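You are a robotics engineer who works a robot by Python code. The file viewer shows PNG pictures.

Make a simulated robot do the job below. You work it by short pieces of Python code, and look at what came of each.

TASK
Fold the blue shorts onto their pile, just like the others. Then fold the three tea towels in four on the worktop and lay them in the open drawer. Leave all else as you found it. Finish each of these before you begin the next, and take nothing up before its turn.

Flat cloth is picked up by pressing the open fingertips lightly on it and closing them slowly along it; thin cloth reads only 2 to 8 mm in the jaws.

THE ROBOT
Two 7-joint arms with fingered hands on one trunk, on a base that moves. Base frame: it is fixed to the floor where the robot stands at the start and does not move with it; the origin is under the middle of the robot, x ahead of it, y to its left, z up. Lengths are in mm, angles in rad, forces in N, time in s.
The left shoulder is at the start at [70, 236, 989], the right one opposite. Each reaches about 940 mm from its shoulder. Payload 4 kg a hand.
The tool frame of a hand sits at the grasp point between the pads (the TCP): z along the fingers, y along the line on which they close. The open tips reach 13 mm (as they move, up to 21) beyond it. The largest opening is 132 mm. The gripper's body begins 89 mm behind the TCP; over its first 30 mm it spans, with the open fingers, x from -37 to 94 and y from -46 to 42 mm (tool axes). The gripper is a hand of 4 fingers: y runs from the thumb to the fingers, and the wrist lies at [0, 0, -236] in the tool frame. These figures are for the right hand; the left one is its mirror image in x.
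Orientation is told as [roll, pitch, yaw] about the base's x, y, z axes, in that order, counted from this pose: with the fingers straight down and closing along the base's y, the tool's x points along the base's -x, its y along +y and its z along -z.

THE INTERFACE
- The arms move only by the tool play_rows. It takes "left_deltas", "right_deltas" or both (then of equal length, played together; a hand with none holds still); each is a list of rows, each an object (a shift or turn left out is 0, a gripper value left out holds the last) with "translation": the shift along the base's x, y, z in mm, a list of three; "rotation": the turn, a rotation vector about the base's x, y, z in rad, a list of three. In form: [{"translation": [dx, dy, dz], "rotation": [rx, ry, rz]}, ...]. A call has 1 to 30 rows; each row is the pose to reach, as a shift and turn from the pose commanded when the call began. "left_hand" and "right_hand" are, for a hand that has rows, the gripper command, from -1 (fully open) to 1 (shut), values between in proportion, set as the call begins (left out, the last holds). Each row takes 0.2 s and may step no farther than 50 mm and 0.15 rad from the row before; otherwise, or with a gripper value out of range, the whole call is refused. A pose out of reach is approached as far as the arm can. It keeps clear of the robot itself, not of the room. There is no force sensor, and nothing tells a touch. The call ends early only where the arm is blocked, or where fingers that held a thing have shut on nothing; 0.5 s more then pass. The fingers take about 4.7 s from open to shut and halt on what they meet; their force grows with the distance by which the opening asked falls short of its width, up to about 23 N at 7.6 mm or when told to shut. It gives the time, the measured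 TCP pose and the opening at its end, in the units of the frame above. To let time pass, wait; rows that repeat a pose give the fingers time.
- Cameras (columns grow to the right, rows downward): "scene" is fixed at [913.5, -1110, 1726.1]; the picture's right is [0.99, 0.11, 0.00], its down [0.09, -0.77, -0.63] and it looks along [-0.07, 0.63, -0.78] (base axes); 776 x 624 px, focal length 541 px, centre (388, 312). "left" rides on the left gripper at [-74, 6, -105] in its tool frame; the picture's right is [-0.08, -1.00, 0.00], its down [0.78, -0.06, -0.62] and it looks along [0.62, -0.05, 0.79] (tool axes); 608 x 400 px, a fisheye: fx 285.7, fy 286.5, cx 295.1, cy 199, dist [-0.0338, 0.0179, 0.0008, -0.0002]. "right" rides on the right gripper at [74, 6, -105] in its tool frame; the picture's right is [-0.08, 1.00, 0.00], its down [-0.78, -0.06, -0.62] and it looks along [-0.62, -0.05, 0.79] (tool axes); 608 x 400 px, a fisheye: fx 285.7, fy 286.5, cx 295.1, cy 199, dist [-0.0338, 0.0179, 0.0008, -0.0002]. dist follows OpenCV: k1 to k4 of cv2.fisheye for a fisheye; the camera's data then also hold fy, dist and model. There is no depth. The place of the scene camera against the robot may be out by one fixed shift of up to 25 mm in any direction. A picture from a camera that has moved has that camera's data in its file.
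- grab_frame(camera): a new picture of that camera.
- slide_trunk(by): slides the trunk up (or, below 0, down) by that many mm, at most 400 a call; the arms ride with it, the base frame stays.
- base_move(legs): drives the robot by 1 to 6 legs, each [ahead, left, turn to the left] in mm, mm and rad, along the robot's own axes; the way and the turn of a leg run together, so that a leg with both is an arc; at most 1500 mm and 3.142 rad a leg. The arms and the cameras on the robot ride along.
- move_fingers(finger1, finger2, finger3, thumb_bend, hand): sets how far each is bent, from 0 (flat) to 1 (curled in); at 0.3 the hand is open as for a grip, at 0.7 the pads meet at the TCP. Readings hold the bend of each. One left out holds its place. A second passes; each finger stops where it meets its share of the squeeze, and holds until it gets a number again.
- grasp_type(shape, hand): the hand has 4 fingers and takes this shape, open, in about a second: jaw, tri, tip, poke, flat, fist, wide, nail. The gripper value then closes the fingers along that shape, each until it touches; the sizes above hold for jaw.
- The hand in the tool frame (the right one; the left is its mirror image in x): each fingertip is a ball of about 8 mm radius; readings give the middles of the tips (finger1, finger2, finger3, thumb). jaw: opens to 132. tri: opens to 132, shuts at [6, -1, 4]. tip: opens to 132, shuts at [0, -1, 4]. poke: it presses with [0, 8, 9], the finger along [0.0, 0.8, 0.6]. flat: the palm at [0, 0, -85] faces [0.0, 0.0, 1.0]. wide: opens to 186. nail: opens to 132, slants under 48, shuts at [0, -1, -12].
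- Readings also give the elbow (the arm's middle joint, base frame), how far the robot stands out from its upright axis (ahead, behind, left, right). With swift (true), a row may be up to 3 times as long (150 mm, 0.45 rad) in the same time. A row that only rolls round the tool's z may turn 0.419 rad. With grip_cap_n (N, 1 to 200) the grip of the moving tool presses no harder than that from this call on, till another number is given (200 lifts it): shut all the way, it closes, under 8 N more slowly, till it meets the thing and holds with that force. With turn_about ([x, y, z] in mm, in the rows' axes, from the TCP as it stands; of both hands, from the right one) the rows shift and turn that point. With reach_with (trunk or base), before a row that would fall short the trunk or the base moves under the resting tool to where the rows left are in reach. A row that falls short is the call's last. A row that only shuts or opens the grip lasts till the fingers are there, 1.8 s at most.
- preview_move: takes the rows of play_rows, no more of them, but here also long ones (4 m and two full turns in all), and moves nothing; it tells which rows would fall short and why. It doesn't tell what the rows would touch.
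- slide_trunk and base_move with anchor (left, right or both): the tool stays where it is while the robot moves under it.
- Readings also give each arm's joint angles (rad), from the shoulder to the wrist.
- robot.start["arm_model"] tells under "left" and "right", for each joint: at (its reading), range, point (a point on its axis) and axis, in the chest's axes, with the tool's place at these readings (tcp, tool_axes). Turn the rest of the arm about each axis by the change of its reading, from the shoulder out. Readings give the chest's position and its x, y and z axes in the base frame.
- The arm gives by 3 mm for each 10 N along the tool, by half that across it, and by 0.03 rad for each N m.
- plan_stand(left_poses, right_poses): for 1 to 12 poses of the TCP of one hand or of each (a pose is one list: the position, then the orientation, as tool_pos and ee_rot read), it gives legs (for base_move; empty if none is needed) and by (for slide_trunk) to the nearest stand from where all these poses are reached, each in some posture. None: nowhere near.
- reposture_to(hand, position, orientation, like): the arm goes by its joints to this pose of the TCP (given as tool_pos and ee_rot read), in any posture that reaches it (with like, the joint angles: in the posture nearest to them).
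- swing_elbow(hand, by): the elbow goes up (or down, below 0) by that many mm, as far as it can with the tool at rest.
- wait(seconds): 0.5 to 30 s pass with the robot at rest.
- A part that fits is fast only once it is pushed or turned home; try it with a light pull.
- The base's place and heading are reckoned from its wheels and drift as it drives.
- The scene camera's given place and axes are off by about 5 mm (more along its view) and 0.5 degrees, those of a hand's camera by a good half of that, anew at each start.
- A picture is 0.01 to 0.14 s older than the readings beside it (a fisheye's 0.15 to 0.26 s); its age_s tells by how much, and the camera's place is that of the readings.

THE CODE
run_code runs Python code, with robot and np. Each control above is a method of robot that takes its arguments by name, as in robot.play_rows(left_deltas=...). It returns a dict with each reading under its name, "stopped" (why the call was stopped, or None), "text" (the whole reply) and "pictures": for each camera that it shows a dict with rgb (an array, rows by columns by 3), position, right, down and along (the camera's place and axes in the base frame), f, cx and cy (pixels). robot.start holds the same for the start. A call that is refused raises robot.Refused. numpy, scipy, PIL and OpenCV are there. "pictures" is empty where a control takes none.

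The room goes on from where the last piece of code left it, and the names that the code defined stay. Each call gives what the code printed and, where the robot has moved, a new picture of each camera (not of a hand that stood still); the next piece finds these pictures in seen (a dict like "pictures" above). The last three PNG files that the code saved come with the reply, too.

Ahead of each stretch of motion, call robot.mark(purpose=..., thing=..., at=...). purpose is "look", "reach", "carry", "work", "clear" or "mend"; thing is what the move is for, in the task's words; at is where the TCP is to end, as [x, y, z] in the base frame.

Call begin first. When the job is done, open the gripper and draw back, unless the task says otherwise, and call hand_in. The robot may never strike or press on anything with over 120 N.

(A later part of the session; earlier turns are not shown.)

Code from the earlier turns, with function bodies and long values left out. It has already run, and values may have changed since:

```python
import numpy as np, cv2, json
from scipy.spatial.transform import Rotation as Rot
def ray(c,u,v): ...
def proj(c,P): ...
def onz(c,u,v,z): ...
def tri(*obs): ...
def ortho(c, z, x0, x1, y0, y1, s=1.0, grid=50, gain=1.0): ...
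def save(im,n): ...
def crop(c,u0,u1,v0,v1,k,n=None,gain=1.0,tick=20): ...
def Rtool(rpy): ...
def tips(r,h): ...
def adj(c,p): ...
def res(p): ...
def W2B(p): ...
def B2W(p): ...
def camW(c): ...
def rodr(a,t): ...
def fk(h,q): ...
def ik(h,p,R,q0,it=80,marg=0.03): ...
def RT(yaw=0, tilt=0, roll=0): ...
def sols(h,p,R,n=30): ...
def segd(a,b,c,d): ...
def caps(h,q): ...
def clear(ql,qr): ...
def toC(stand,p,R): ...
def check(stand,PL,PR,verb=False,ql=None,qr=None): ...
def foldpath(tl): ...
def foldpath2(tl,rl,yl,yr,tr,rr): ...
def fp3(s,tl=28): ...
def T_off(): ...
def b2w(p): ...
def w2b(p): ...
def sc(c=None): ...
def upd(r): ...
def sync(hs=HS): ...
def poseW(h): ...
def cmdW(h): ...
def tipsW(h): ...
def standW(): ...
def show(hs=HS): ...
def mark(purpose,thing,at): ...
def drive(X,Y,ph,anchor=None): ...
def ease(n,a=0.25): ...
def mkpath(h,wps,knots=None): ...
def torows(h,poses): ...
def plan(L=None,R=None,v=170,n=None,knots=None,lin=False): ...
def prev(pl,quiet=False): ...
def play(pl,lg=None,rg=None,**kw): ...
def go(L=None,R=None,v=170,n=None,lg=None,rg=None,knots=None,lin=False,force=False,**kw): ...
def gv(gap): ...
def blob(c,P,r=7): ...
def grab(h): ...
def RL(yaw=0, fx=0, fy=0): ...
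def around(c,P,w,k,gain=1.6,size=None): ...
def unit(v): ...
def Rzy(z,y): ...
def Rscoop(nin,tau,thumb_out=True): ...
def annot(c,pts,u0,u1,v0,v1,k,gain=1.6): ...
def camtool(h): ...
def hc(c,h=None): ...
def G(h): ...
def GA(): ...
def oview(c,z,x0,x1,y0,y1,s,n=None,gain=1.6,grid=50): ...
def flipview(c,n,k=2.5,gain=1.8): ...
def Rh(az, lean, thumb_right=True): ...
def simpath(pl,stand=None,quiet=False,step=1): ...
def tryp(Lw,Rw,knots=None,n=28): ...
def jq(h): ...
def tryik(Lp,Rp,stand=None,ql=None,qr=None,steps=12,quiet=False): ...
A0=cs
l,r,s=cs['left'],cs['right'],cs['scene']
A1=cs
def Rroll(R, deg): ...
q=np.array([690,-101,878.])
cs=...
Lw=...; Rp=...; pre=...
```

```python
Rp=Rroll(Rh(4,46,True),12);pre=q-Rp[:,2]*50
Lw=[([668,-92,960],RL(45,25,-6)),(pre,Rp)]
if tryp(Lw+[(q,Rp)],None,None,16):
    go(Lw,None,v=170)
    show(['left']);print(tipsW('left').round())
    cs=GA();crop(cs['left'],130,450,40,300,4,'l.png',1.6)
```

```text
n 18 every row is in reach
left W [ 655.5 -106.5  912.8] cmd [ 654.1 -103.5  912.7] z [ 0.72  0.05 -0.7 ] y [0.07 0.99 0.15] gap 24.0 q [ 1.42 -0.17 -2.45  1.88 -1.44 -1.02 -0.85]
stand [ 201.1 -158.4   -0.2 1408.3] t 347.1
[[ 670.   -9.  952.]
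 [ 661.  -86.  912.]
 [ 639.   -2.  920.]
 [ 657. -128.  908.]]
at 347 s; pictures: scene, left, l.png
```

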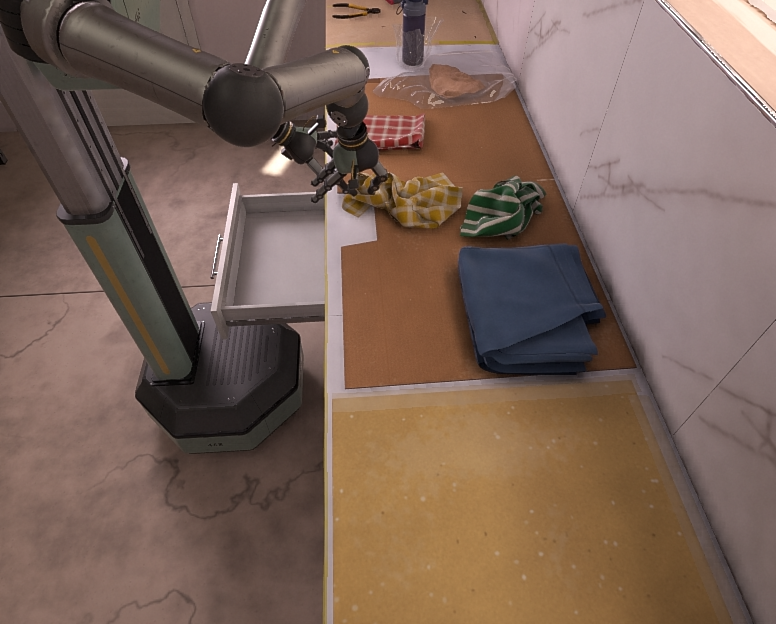

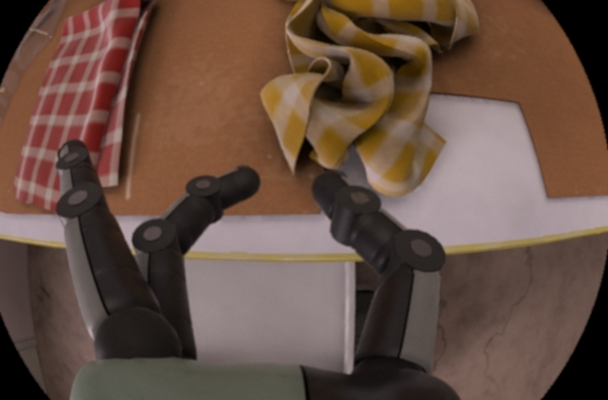

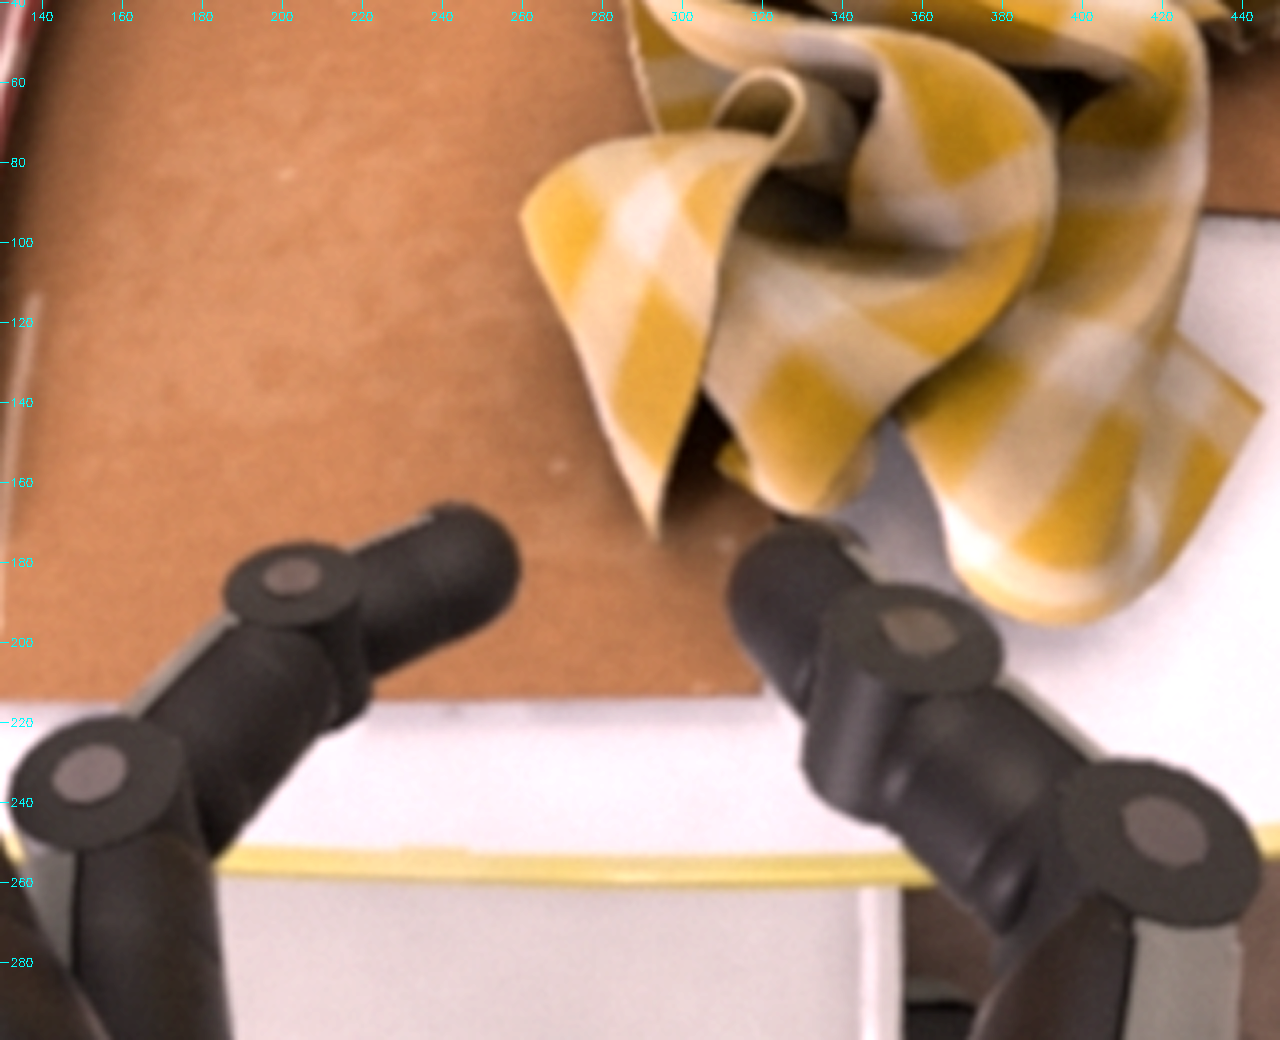

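```python
l=cs['left'];l1=A1['left']
for nm,a,b in[('P3',(293.5,175),(248.5,93)),('x',(293,95),(296,122)),('s1',(276,131),(271,90)),('s2',(260,93),(312,87)),('l1',(309,107),(275,137)),('l0',(298,156),(256,109)),('fold',(332,168),(247,128)),('ridge',(394,195),(235,150))]:
    p,e=tri((l,*a),(l1,*b));print(nm,p,e)
print(onz(l,309,155,857).round(),onz(l,445,142,853).round())
```

```text
P3 [ 678.  -106.8  854.1] [1.7, 1.7]
x [ 717.1 -110.9  894. ] [1.5, 1.5]
s1 [700.  -96.3 872.6] [1.7, 1.7]
s2 [729.  -87.5 878.1] [1.3, 1.3]
l1 [ 702.2 -119.6  904. ] [0.1, 0.1]
l0 [ 685.4 -111.6  874.1] [1.7, 1.7]
fold [ 677.5 -132.2  872. ] [1.7, 1.7]
ridge [ 663.1 -176.7  847.2] [1.5, 1.5]
[ 689. -117.  857.] [ 699. -219.  853.]
at 347 s; pictures: none, as the robot has not moved
```

```python
q=np.array([693,-103.5,881.5])
mark('reach','yellow tea towel: left corner',q)
go([([675,-104.5,899],Rp),(q,Rp)],None,n=6,lg=gv(20))
c0=G('left');print(poseW('left')[0].round(1))
go([q],None,n=6,lg=1)
c1=G('left')
show(['left'])
crop(c0,200,420,80,260,4,'l0.png',1.6);crop(c1,200,420,80,260,4,'l1.png',1.6)
```

```text
[ 693.6 -105.6  881.5]
left W [ 693.7 -105.7  881.6] cmd [ 693.  -103.5  881.5] z [ 0.72  0.04 -0.7 ] y [0.08 0.99 0.15] gap 0.0 q [ 1.39 -0.05 -2.44  1.75 -1.12 -1.07 -1.27]
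stand [ 201.1 -158.4   -0.2 1407.6] t 351.9
at 352 s; pictures: scene, left, l0.png, l1.png
```

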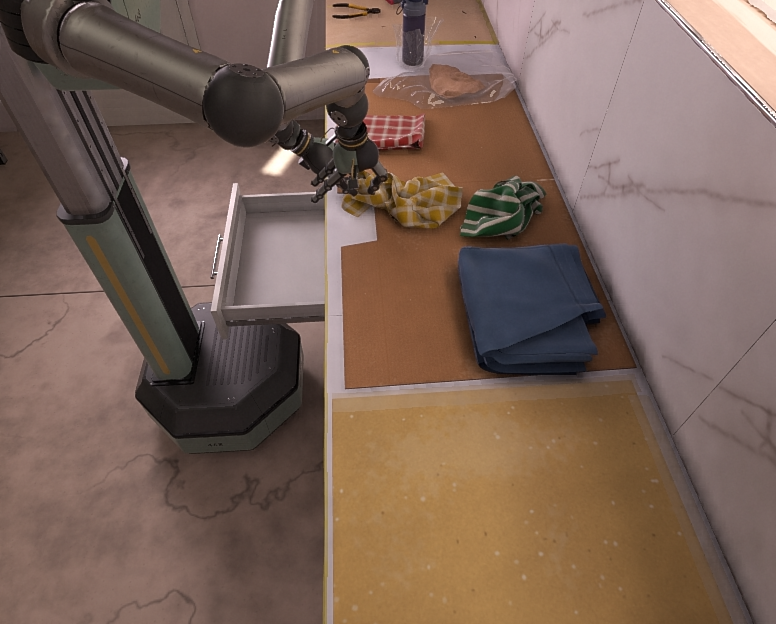

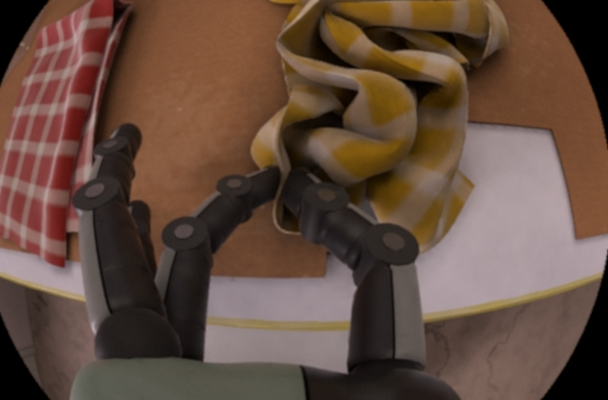

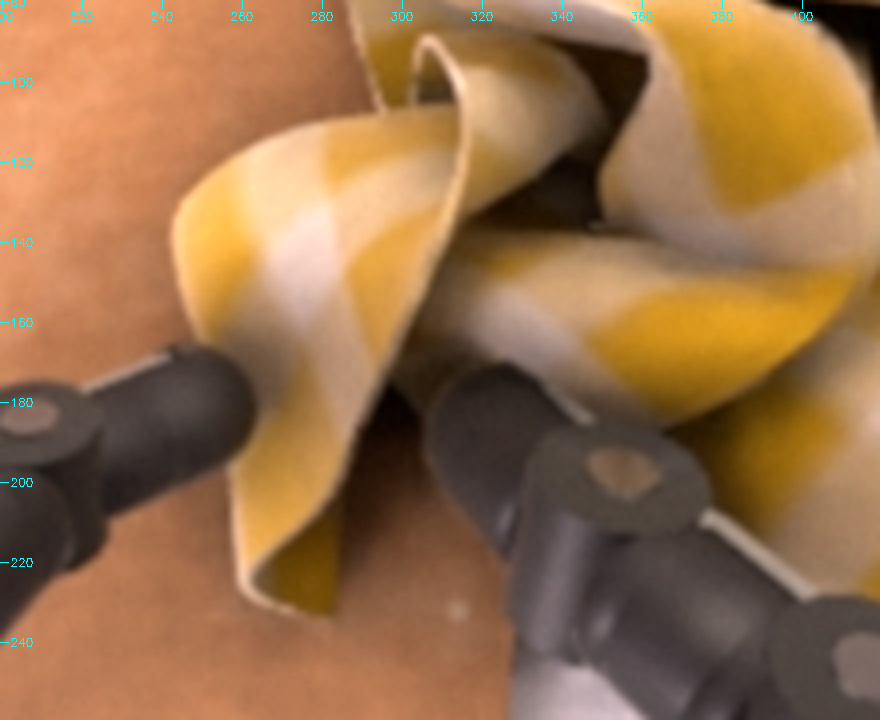

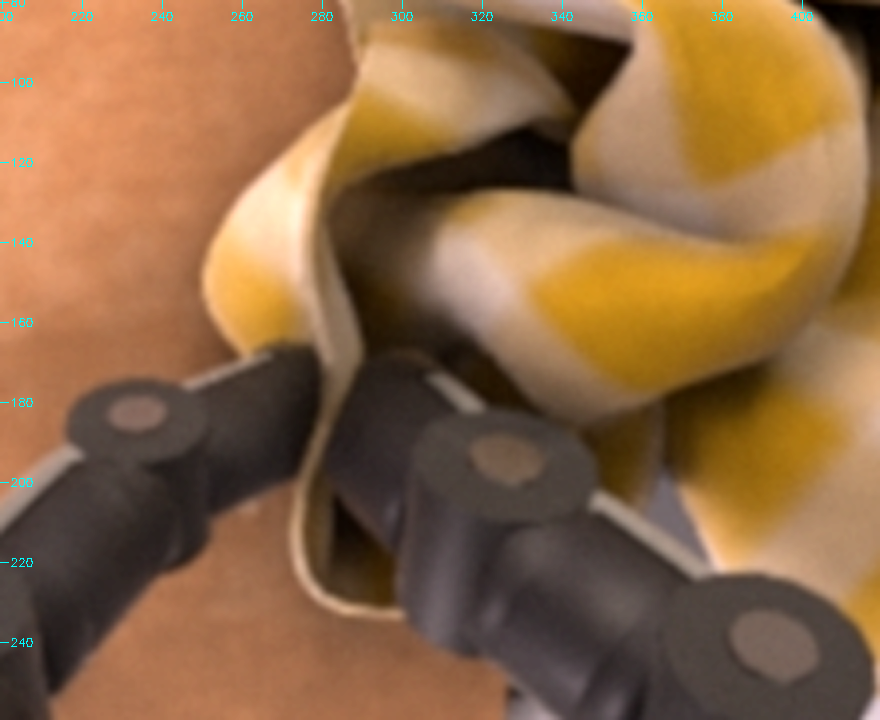

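```python
Lw=[([695,-100,950],RL(12,28,-3)),([688,-85,1100],RL(55,15,-25)),([680,-80,1245],RL(90,12,-45))]
pl=plan(Lw,None,v=150)
if prev(pl):
    mark('work','yellow tea towel: lift by its corner',[680,-80,1245])
    play(pl);show(['left'])
    cs=GA()
    crop(cs['right'],130,480,60,400,3,'r.png',1.7)
    crop(cs['scene'],280,480,0,260,4,'s.png',1.3)
```

```text
n 29 every row is in reach
left W [ 681.4  -83.2 1245. ] cmd [ 680.  -80. 1245.] z [ 0.21 -0.69 -0.69] y [-0.98 -0.15 -0.15] gap 0.0 q [ 1.65  1.1  -1.46  2.24 -0.88  0.2  -0.21]
stand [ 201.1 -158.4   -0.2 1408.3] t 358.7
at 360 s; pictures: scene, left, r.png, s.png
```

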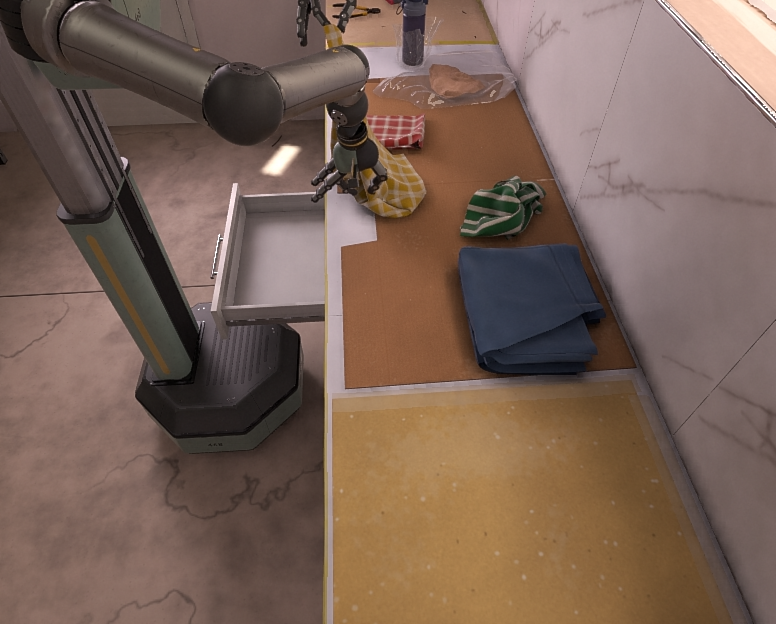

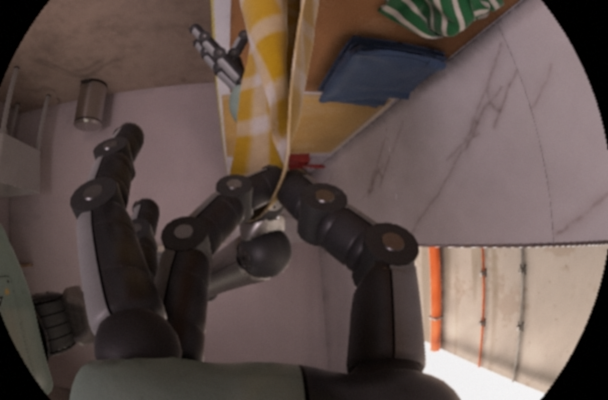

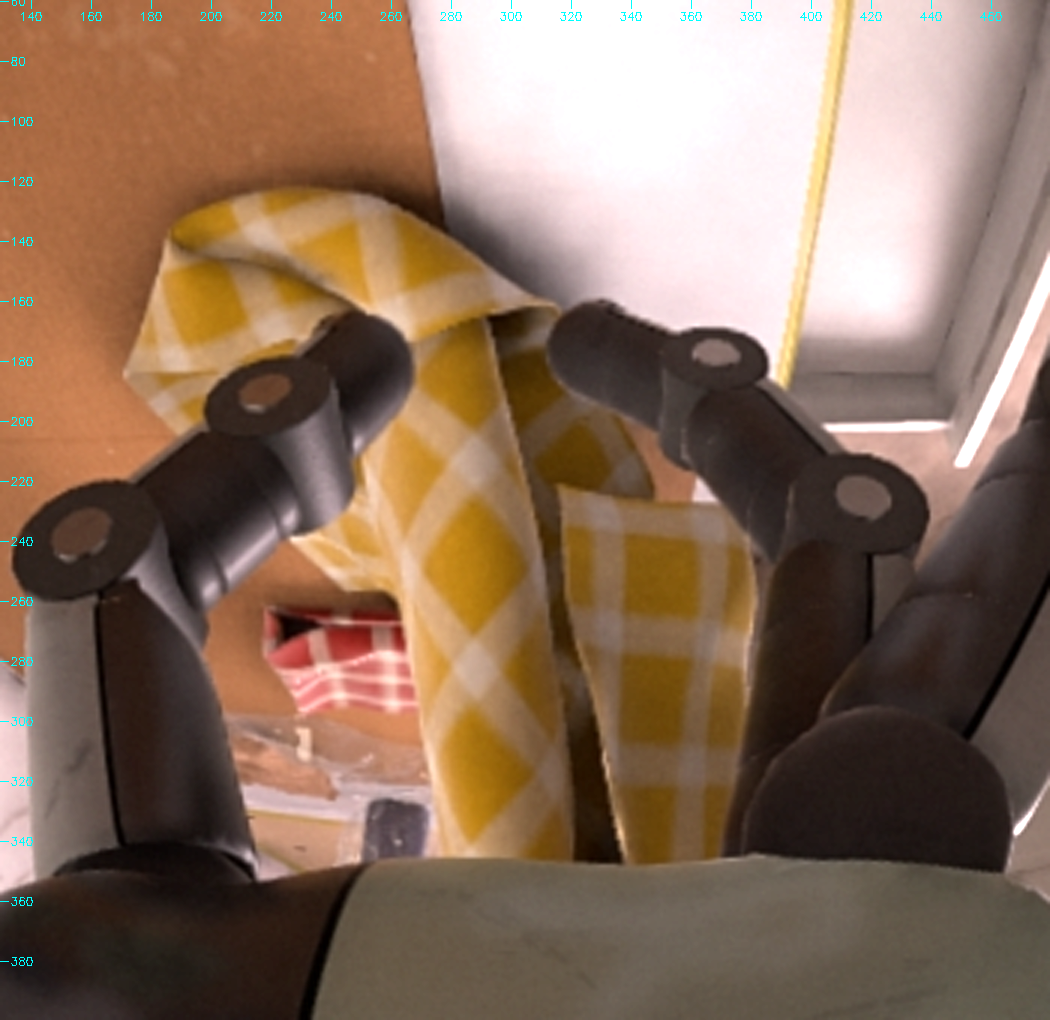

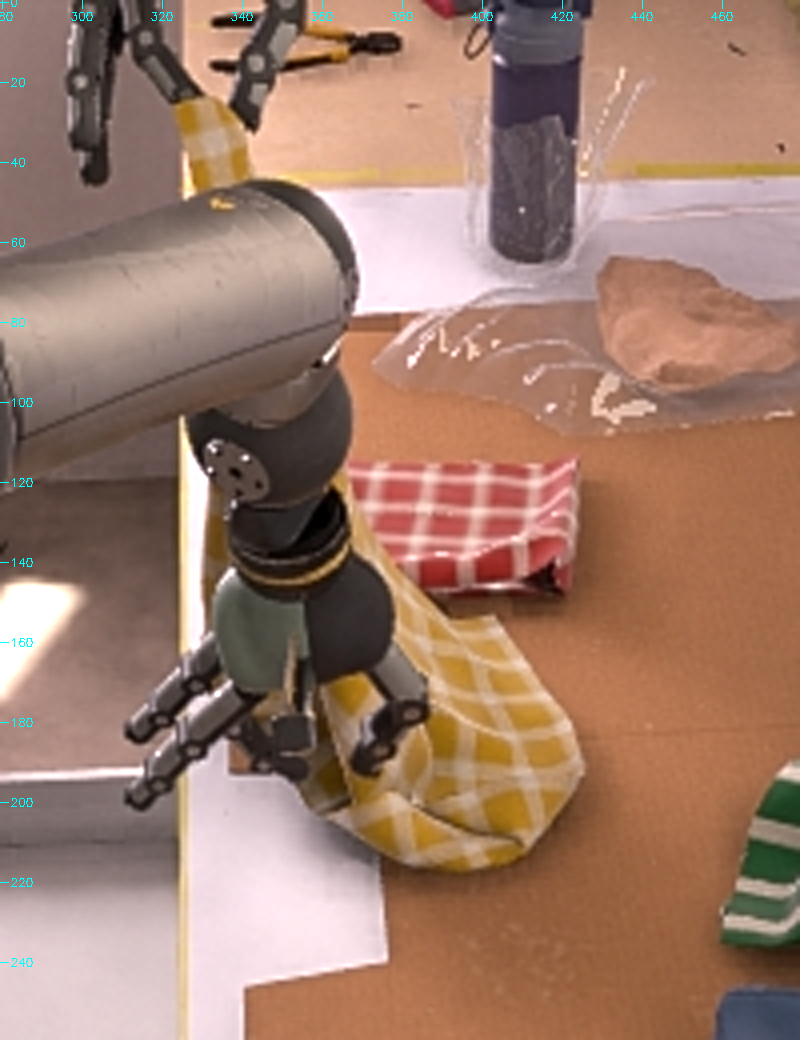

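```python
A2=cs
o,d=ray(cs['right'],316,222);print(o.round(),[(o+d*t).round() for t in(220,260,300)])
Rw=[([752,-215,965],Rh(120,40,True))]
if tryp(None,Rw+[([700,-130,925],Rh(125,45,True))],None,12):
    mark('reach','yellow tea towel: second corner',[752,-215,965])
    go(None,Rw,v=150,rg=gv(30))
    show(['right'])
    cs=GA()
    crop(cs['right'],150,500,40,360,3,'r.png',1.7)
    crop(cs['scene'],300,440,90,230,7,'s.png',1.3)
```

```text
[ 697. -377. 1076.] [array([ 707., -197.,  949.]), array([ 709., -164.,  926.]), array([ 711., -132.,  903.])]
n 12 every row is in reach
right W [ 753.  -217.5  964.7] cmd [ 752. -215.  965.] z [-0.32  0.56 -0.76] y [-0.87 -0.5   0.  ] gap 31.3 q [ 1.38  0.36 -1.88  1.03 -1.    0.72 -1.33]
stand [ 201.1 -158.4   -0.2 1408.3] t 362.6
at 363 s; pictures: scene, right, r.png, s.png
```

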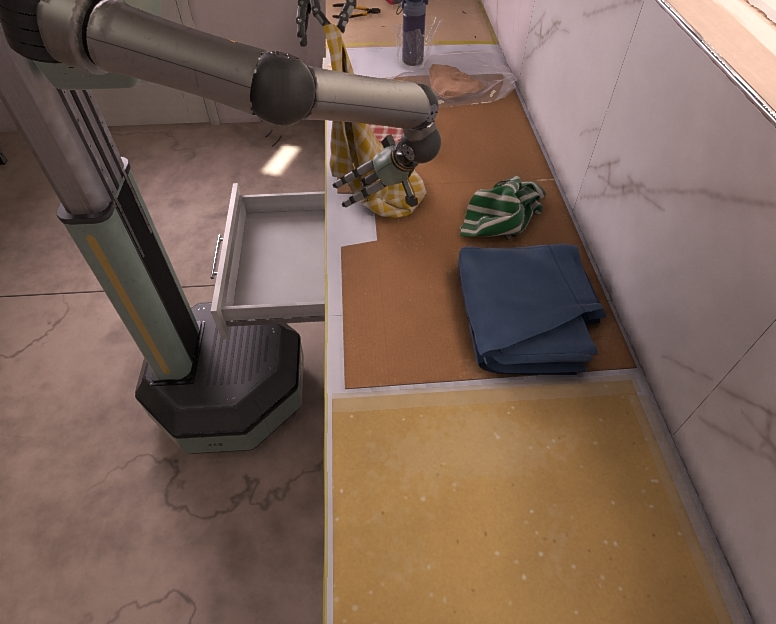

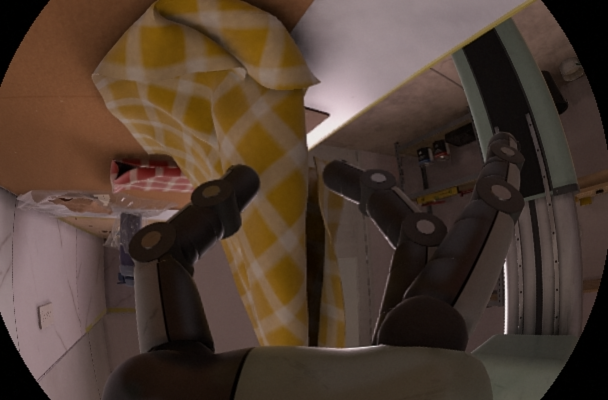

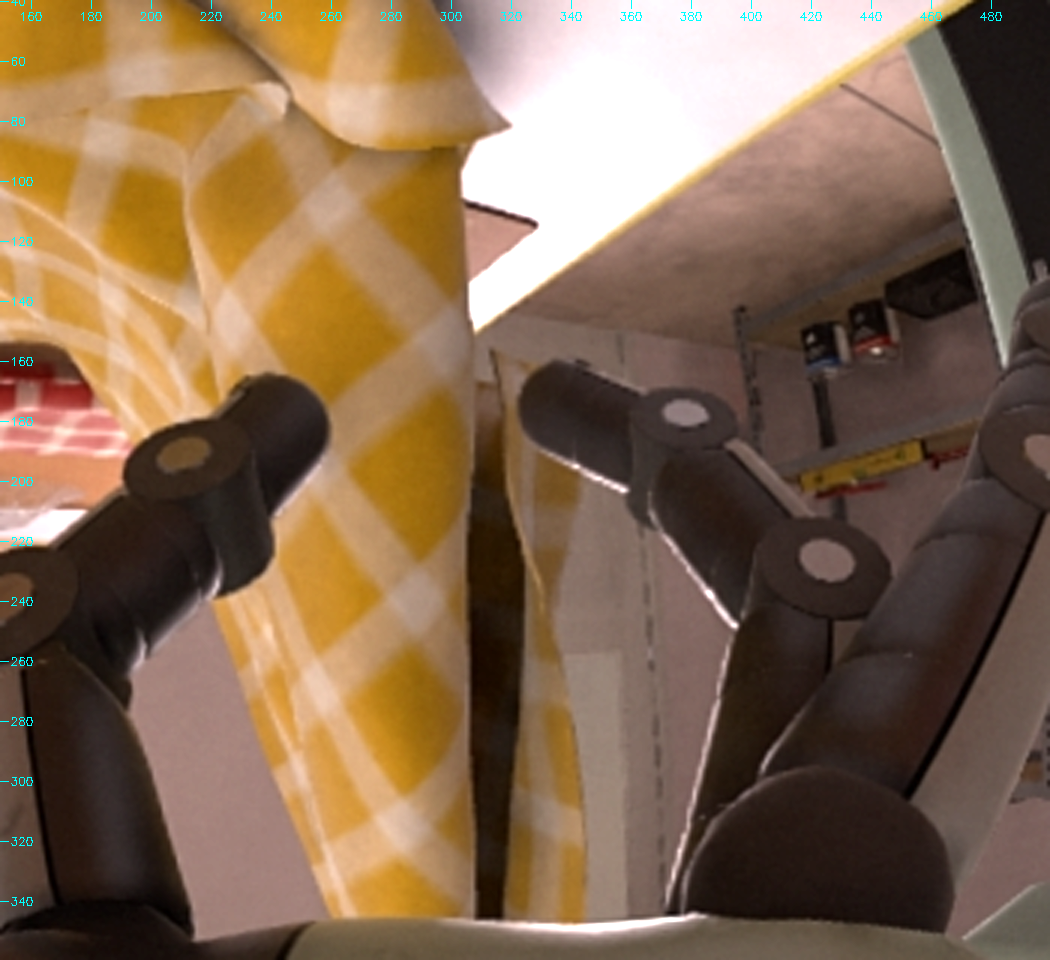

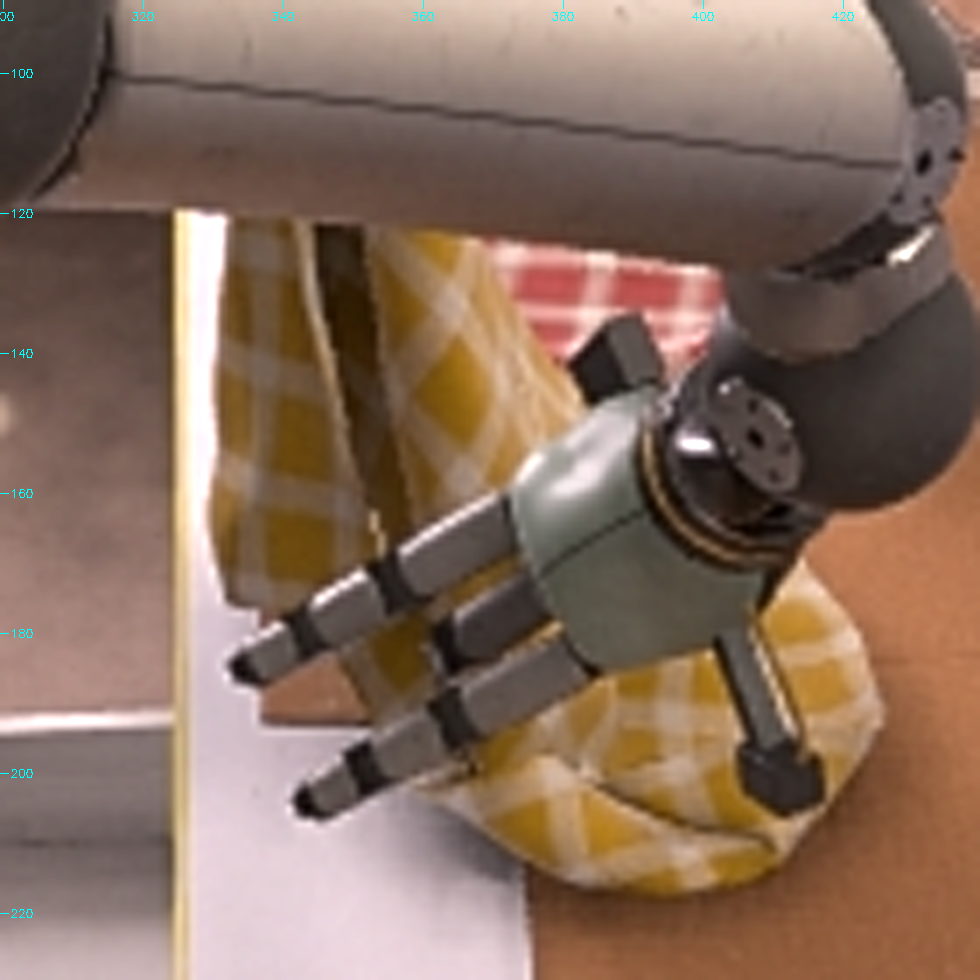

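```python
r=cs['right'];r1=A2['right'];s=cs['scene']
print('P2',tri((r,313.5,156),(r1,316,222)))
print('edge',tri((r,328,235),(r1,322,270)),tri((s,348,155),(r1,322,270)))
print('bottom near',tri((s,332,175),(r1,378,232)))
print('cross',tri((s,338,157),(r1,364,274)))
for a,b in[((307,160),(300,190)),((306,245),(308,235))]: print('fold',tri((r,*a),(r1,*b)))
print('foldx',tri((r,290,240),(r1,288,283)),tri((r,263,110),(r1,285,195)))
print(tipsW('right').round())
```

```text
P2 (array([ 708.9, -167.7,  927.6]), [1.0, 1.0])
edge (array([ 703.9, -175.4,  982.5]), [2.8, 2.8]) (array([696.5, -89.6, 941.3]), [8.9, 8.9])
bottom near (array([ 645.6, -124.4,  912.2]), [0.2, 0.2])
cross (array([ 663. , -114.8,  956.3]), [1.0, 1.0])
fold (array([ 725.4, -202.4,  934.4]), [11.1, 11.1])
fold (array([ 722.9, -201.6,  980.2]), [17.3, 17.3])
foldx (array([ 729.7, -165.8,  987.1]), [0.2, 0.2]) (array([ 742.7, -156.5,  888. ]), [0.7, 0.7])
[[ 677. -291.  960.]
 [ 732. -226.  961.]
 [ 660. -260.  989.]
 [ 773. -204.  963.]]
at 363 s; pictures: none, as the robot has not moved
```

```python
Lw=[([615,-75,1255],RL(85,0,-45))]
Rw=[([715,-225,965],Rh(125,42,True))]
if tryp(Lw,Rw,None,8):
    go(Lw,Rw,n=7)
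    upd(robot.wait(seconds=1.0))
    show()
    cs=GA()
    crop(cs['right'],150,500,40,360,3,'r.png',1.7)
    crop(cs['scene'],270,430,90,230,7,'s.png',1.3)
```

```text
n 8 every row is in reach
left W [ 615.7  -77.8 1255.1] cmd [ 615.  -75. 1255.] z [ 0.   -0.71 -0.71] y [-1.    0.06 -0.06] gap 0.0 q [ 1.7   1.15 -1.46  2.29 -0.92  0.44 -0.26]
right W [ 715.  -227.8  964.6] cmd [ 715. -225.  965.] z [-0.38  0.55 -0.74] y [-0.82 -0.57  0.  ] gap 31.3 q [ 1.38  0.43 -1.88  1.16 -1.01  0.71 -1.38]
stand [ 201.1 -158.4   -0.2 1408.1] t 365.9
at 367 s; pictures: scene, right, left, r.png, s.png
```

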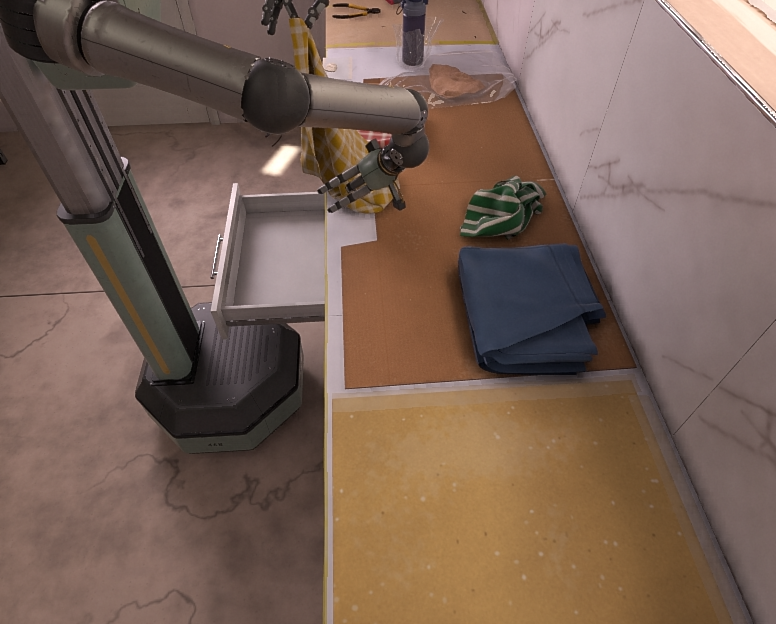

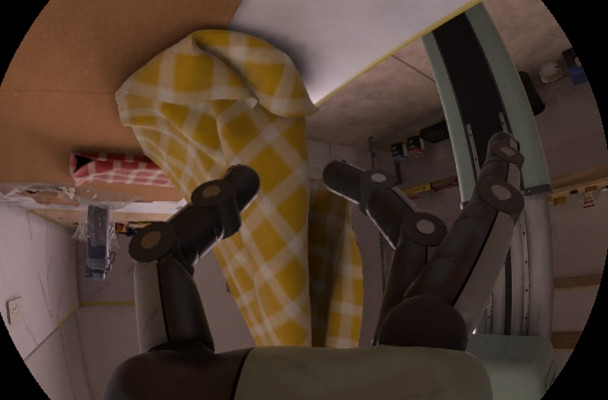

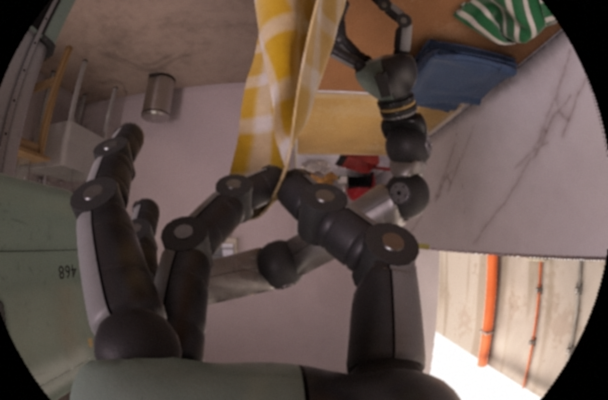

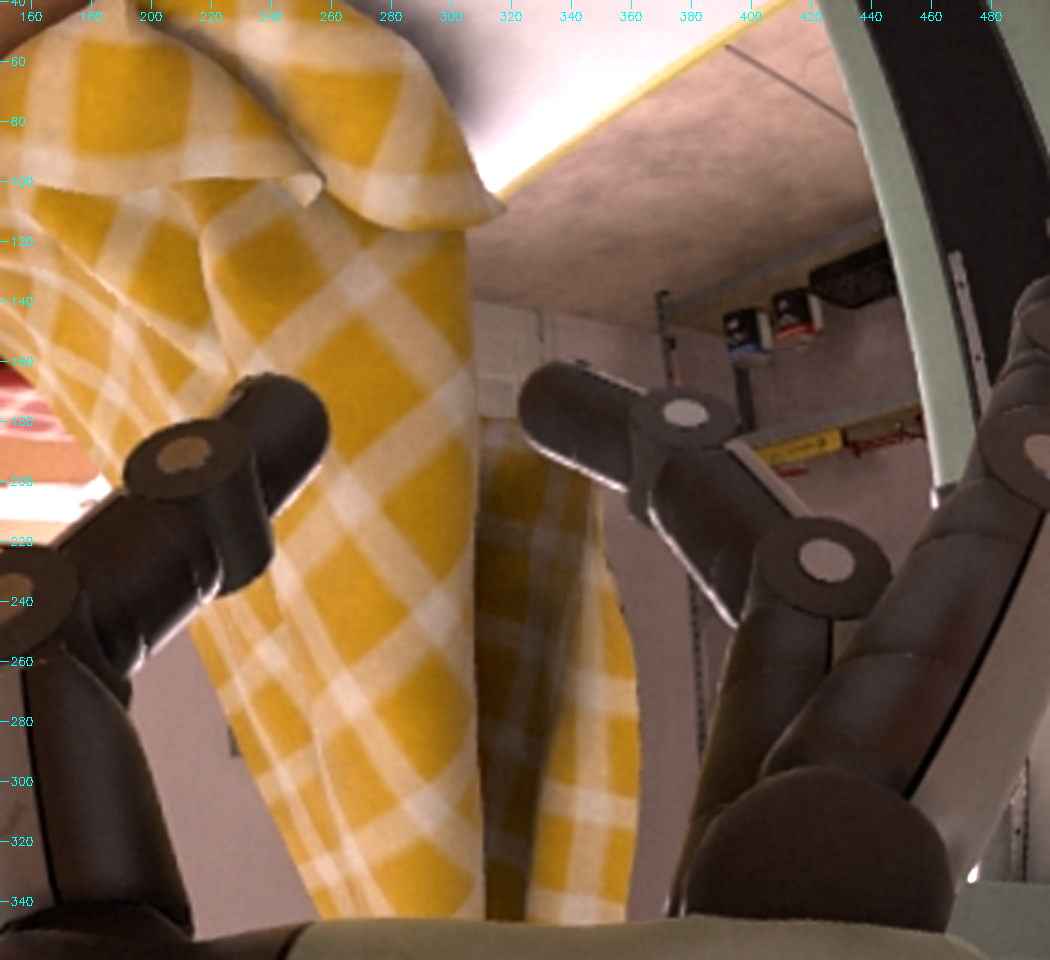

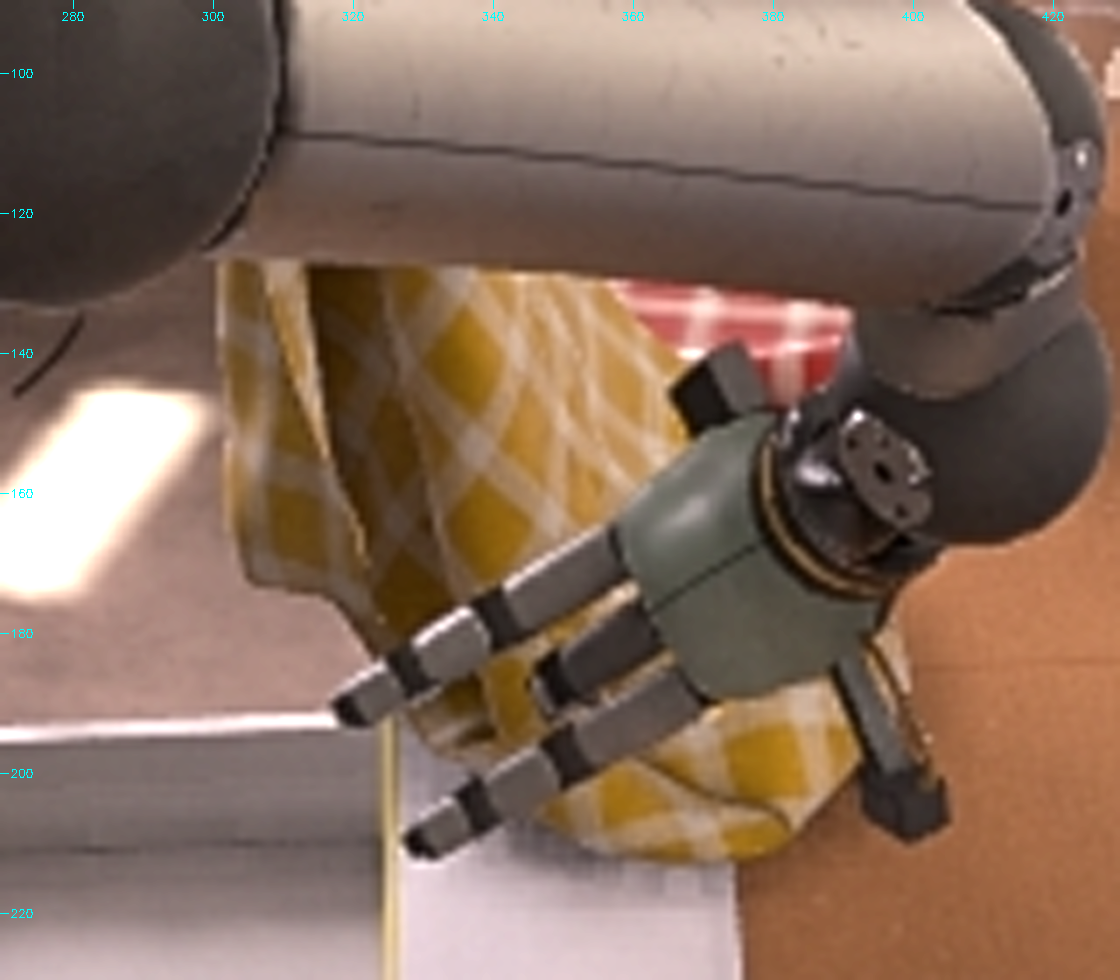

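```python
r=cs['right'];s=cs['scene']
for v in(170,180,190): print('P2',v,tri((r,349,v),(s,325,179)))
print('edge',tri((r,338,268),(s,316.5,155)),tri((r,330,310),(s,311,141)))
print('near',tri((r,360,270),(s,303,156)))
print('fold',tri((r,307,165),(s,338,180)),tri((r,308,245),(s,331,153)))
```

```text
P2 170 (array([ 630. , -176.5,  936.8]), [3.0, 3.0])
P2 180 (array([ 631.5, -179.9,  943.3]), [0.3, 0.3])
P2 190 (array([ 633.1, -183.7,  949.7]), [3.4, 3.4])
edge (array([ 623.6, -161.7, 1006.6]), [10.1, 10.1]) (array([ 619.9, -152.5, 1041.4]), [16.2, 16.2])
near (array([ 594.4, -161.5, 1009. ]), [13.4, 13.4])
fold (array([ 661.6, -167.4,  930.3]), [1.2, 1.2]) (array([ 650.4, -146.1,  991.2]), [1.2, 1.2])
at 367 s; pictures: none, as the robot has not moved
```

```python
A3=cs
Rp=Rh(125,50,True);q=np.array([624,-171,958.]);pre=q-Rp[:,2]*32
Rw=[([668,-218,975],Rh(125,47,True)),(pre,Rp)]
if tryp(None,Rw+[(q,Rp)],None,10):
    go(None,Rw,n=6)
    show(['right']);cs=GA()
    save(annot(cs['right'],[q+Rp[:,2]*4],180,420,80,340,4,1.8),'r.png')
```

```text
n 10 every row is in reach
right W [ 638.8 -194.5  977.6] cmd [ 638.1 -191.1  978.6] z [-0.44  0.63 -0.64] y [-0.82 -0.57  0.  ] gap 31.3 q [ 1.28  0.57 -1.76  1.45 -0.95  0.64 -1.26]
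stand [ 201.1 -158.4   -0.2 1408.1] t 368.7
at 369 s; pictures: scene, right, r.png
```

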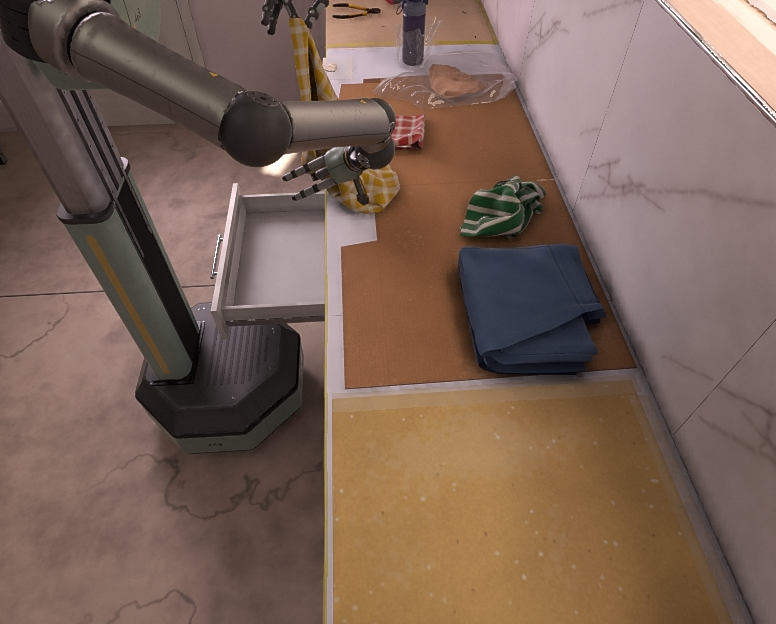

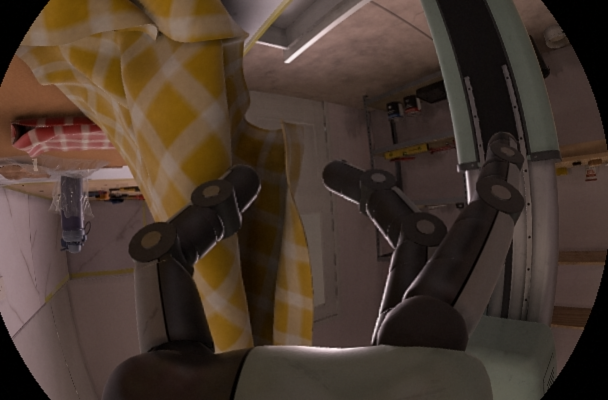

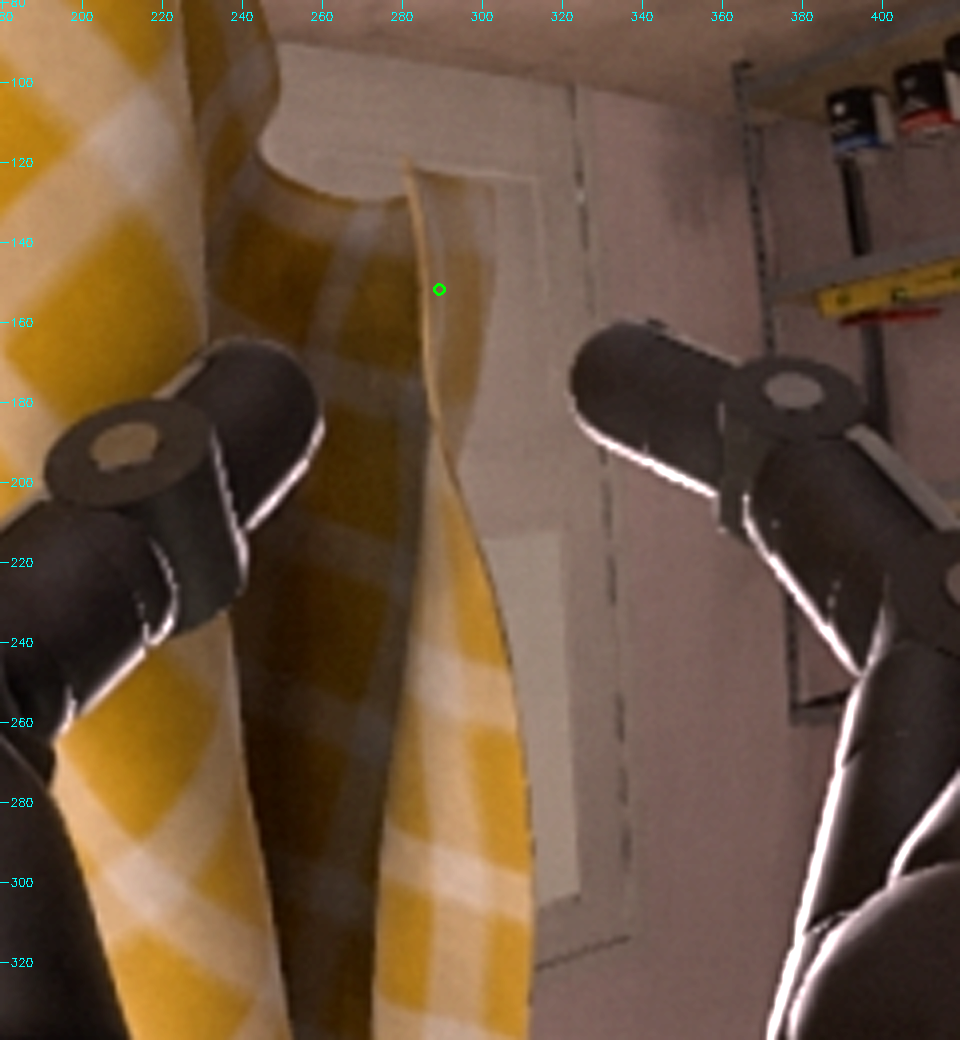

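```python
P,e=tri((cs['right'],281,119),(A3['scene'],325,179));print(P,e)
d=np.array([np.cos(np.radians(130)),np.sin(np.radians(130)),0])
pin=P+d*14+[0,0,13];q=pin-Rp[:,2]*4+(cmdW('right')[0]-poseW('right')[0])*0.7
print(q.round(1))
go(None,[(q,Rp)],n=4)
c0=G('right')
go(None,[q],n=7,rg=1)
c1=G('right');show(['right'])
crop(c0,200,400,90,290,4,'r0.png',1.8);crop(c1,200,400,90,290,4,'r1.png',1.8)
```

```text
[ 630.7 -174.3  938.1] [0.5, 0.5]
[ 623.  -163.7  954.3]
right W [ 623.3 -167.   953.6] cmd [ 623.  -163.7  954.3] z [-0.44  0.63 -0.64] y [-0.82 -0.57  0.  ] gap 0.0 q [ 1.22  0.52 -1.76  1.44 -0.91  0.58 -1.24]
stand [ 201.1 -158.4   -0.2 1408.1] t 373.2
at 373 s; pictures: scene, right, r0.png, r1.png
```

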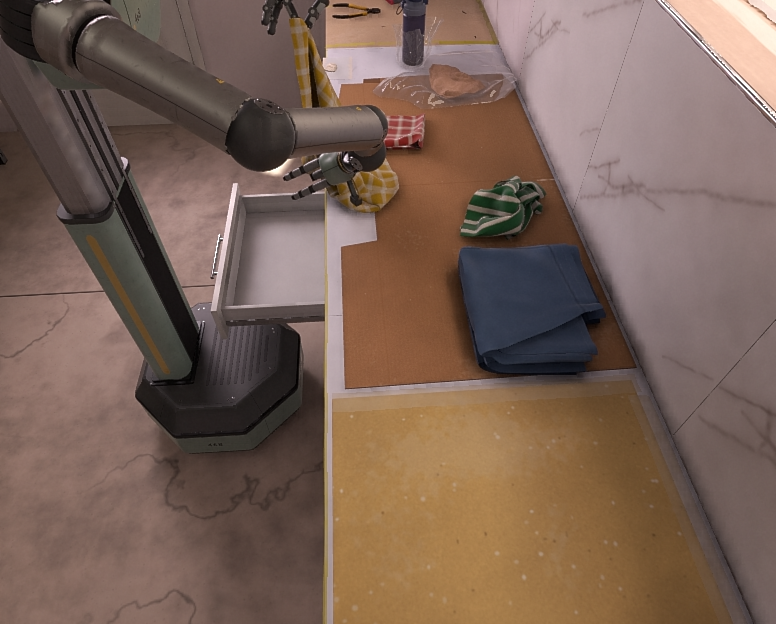

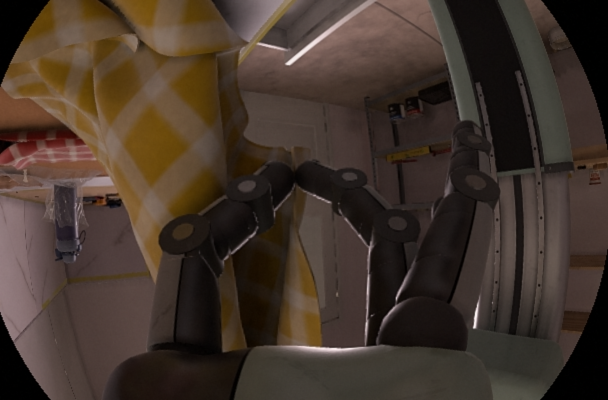

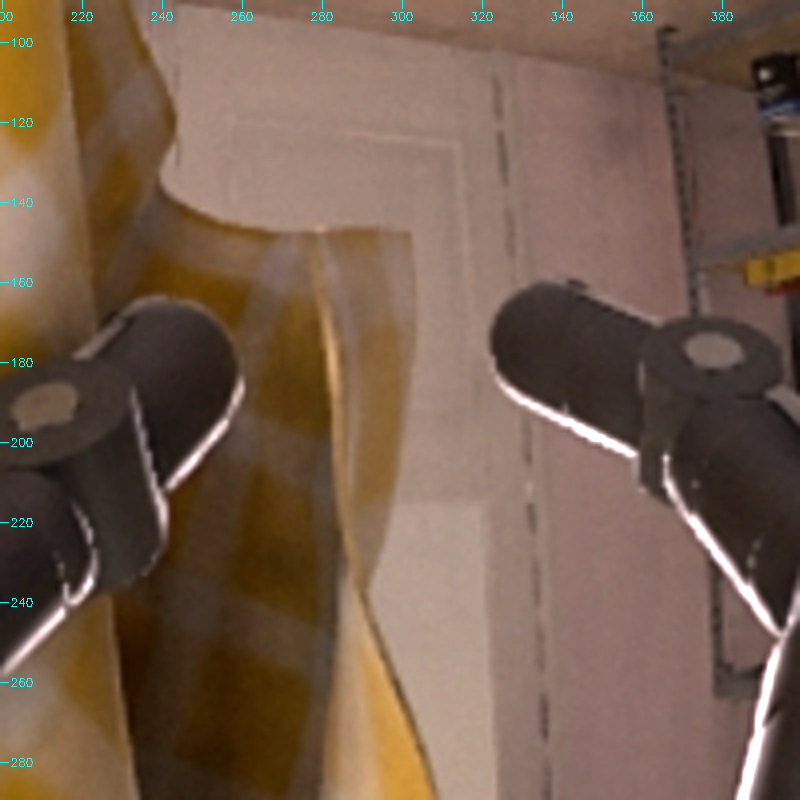

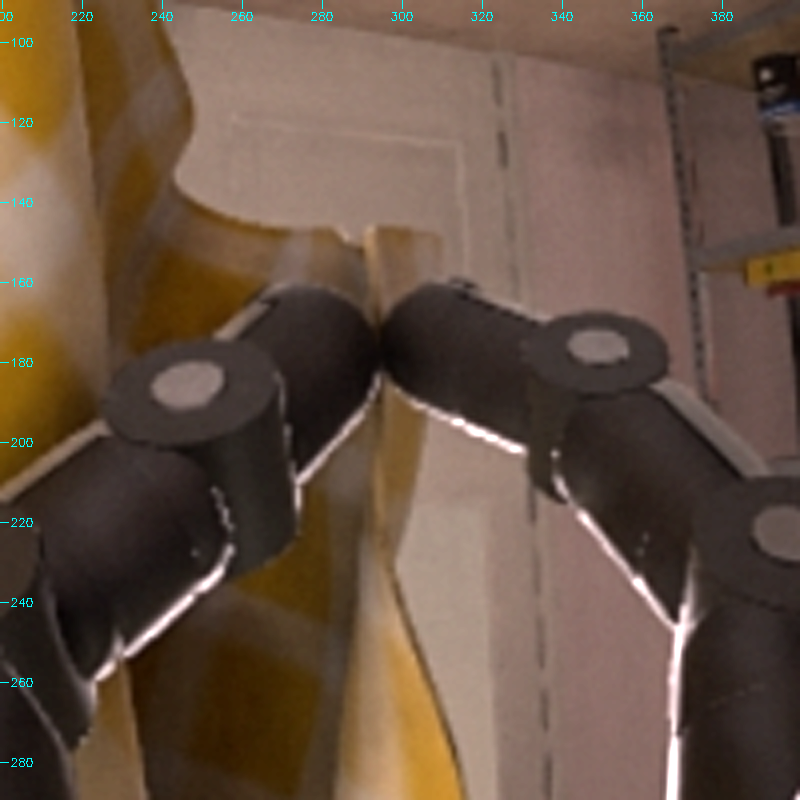

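```python
mark('mend','yellow tea towel: second corner, deeper',q+d*15)
go(None,[q],n=3,rg=gv(22))
q=q+d*15+np.array([0.82,0.57,0])*2
go(None,[q],n=3)
c0=G('right')
go(None,[q],n=6,rg=1)
c1=G('right');show(['right'])
crop(c0,200,400,90,290,4,'r0.png',1.8);crop(c1,200,400,90,290,4,'r1.png',1.8)
```

```text
right W [ 615.6 -154.   953.9] cmd [ 615.  -151.1  954.3] z [-0.44  0.63 -0.64] y [-0.82 -0.57  0.  ] gap 0.0 q [ 1.21  0.51 -1.74  1.47 -0.9   0.55 -1.21]
stand [ 201.1 -158.4   -0.2 1408.1] t 379.0
at 379 s; pictures: scene, right, r0.png, r1.png
```

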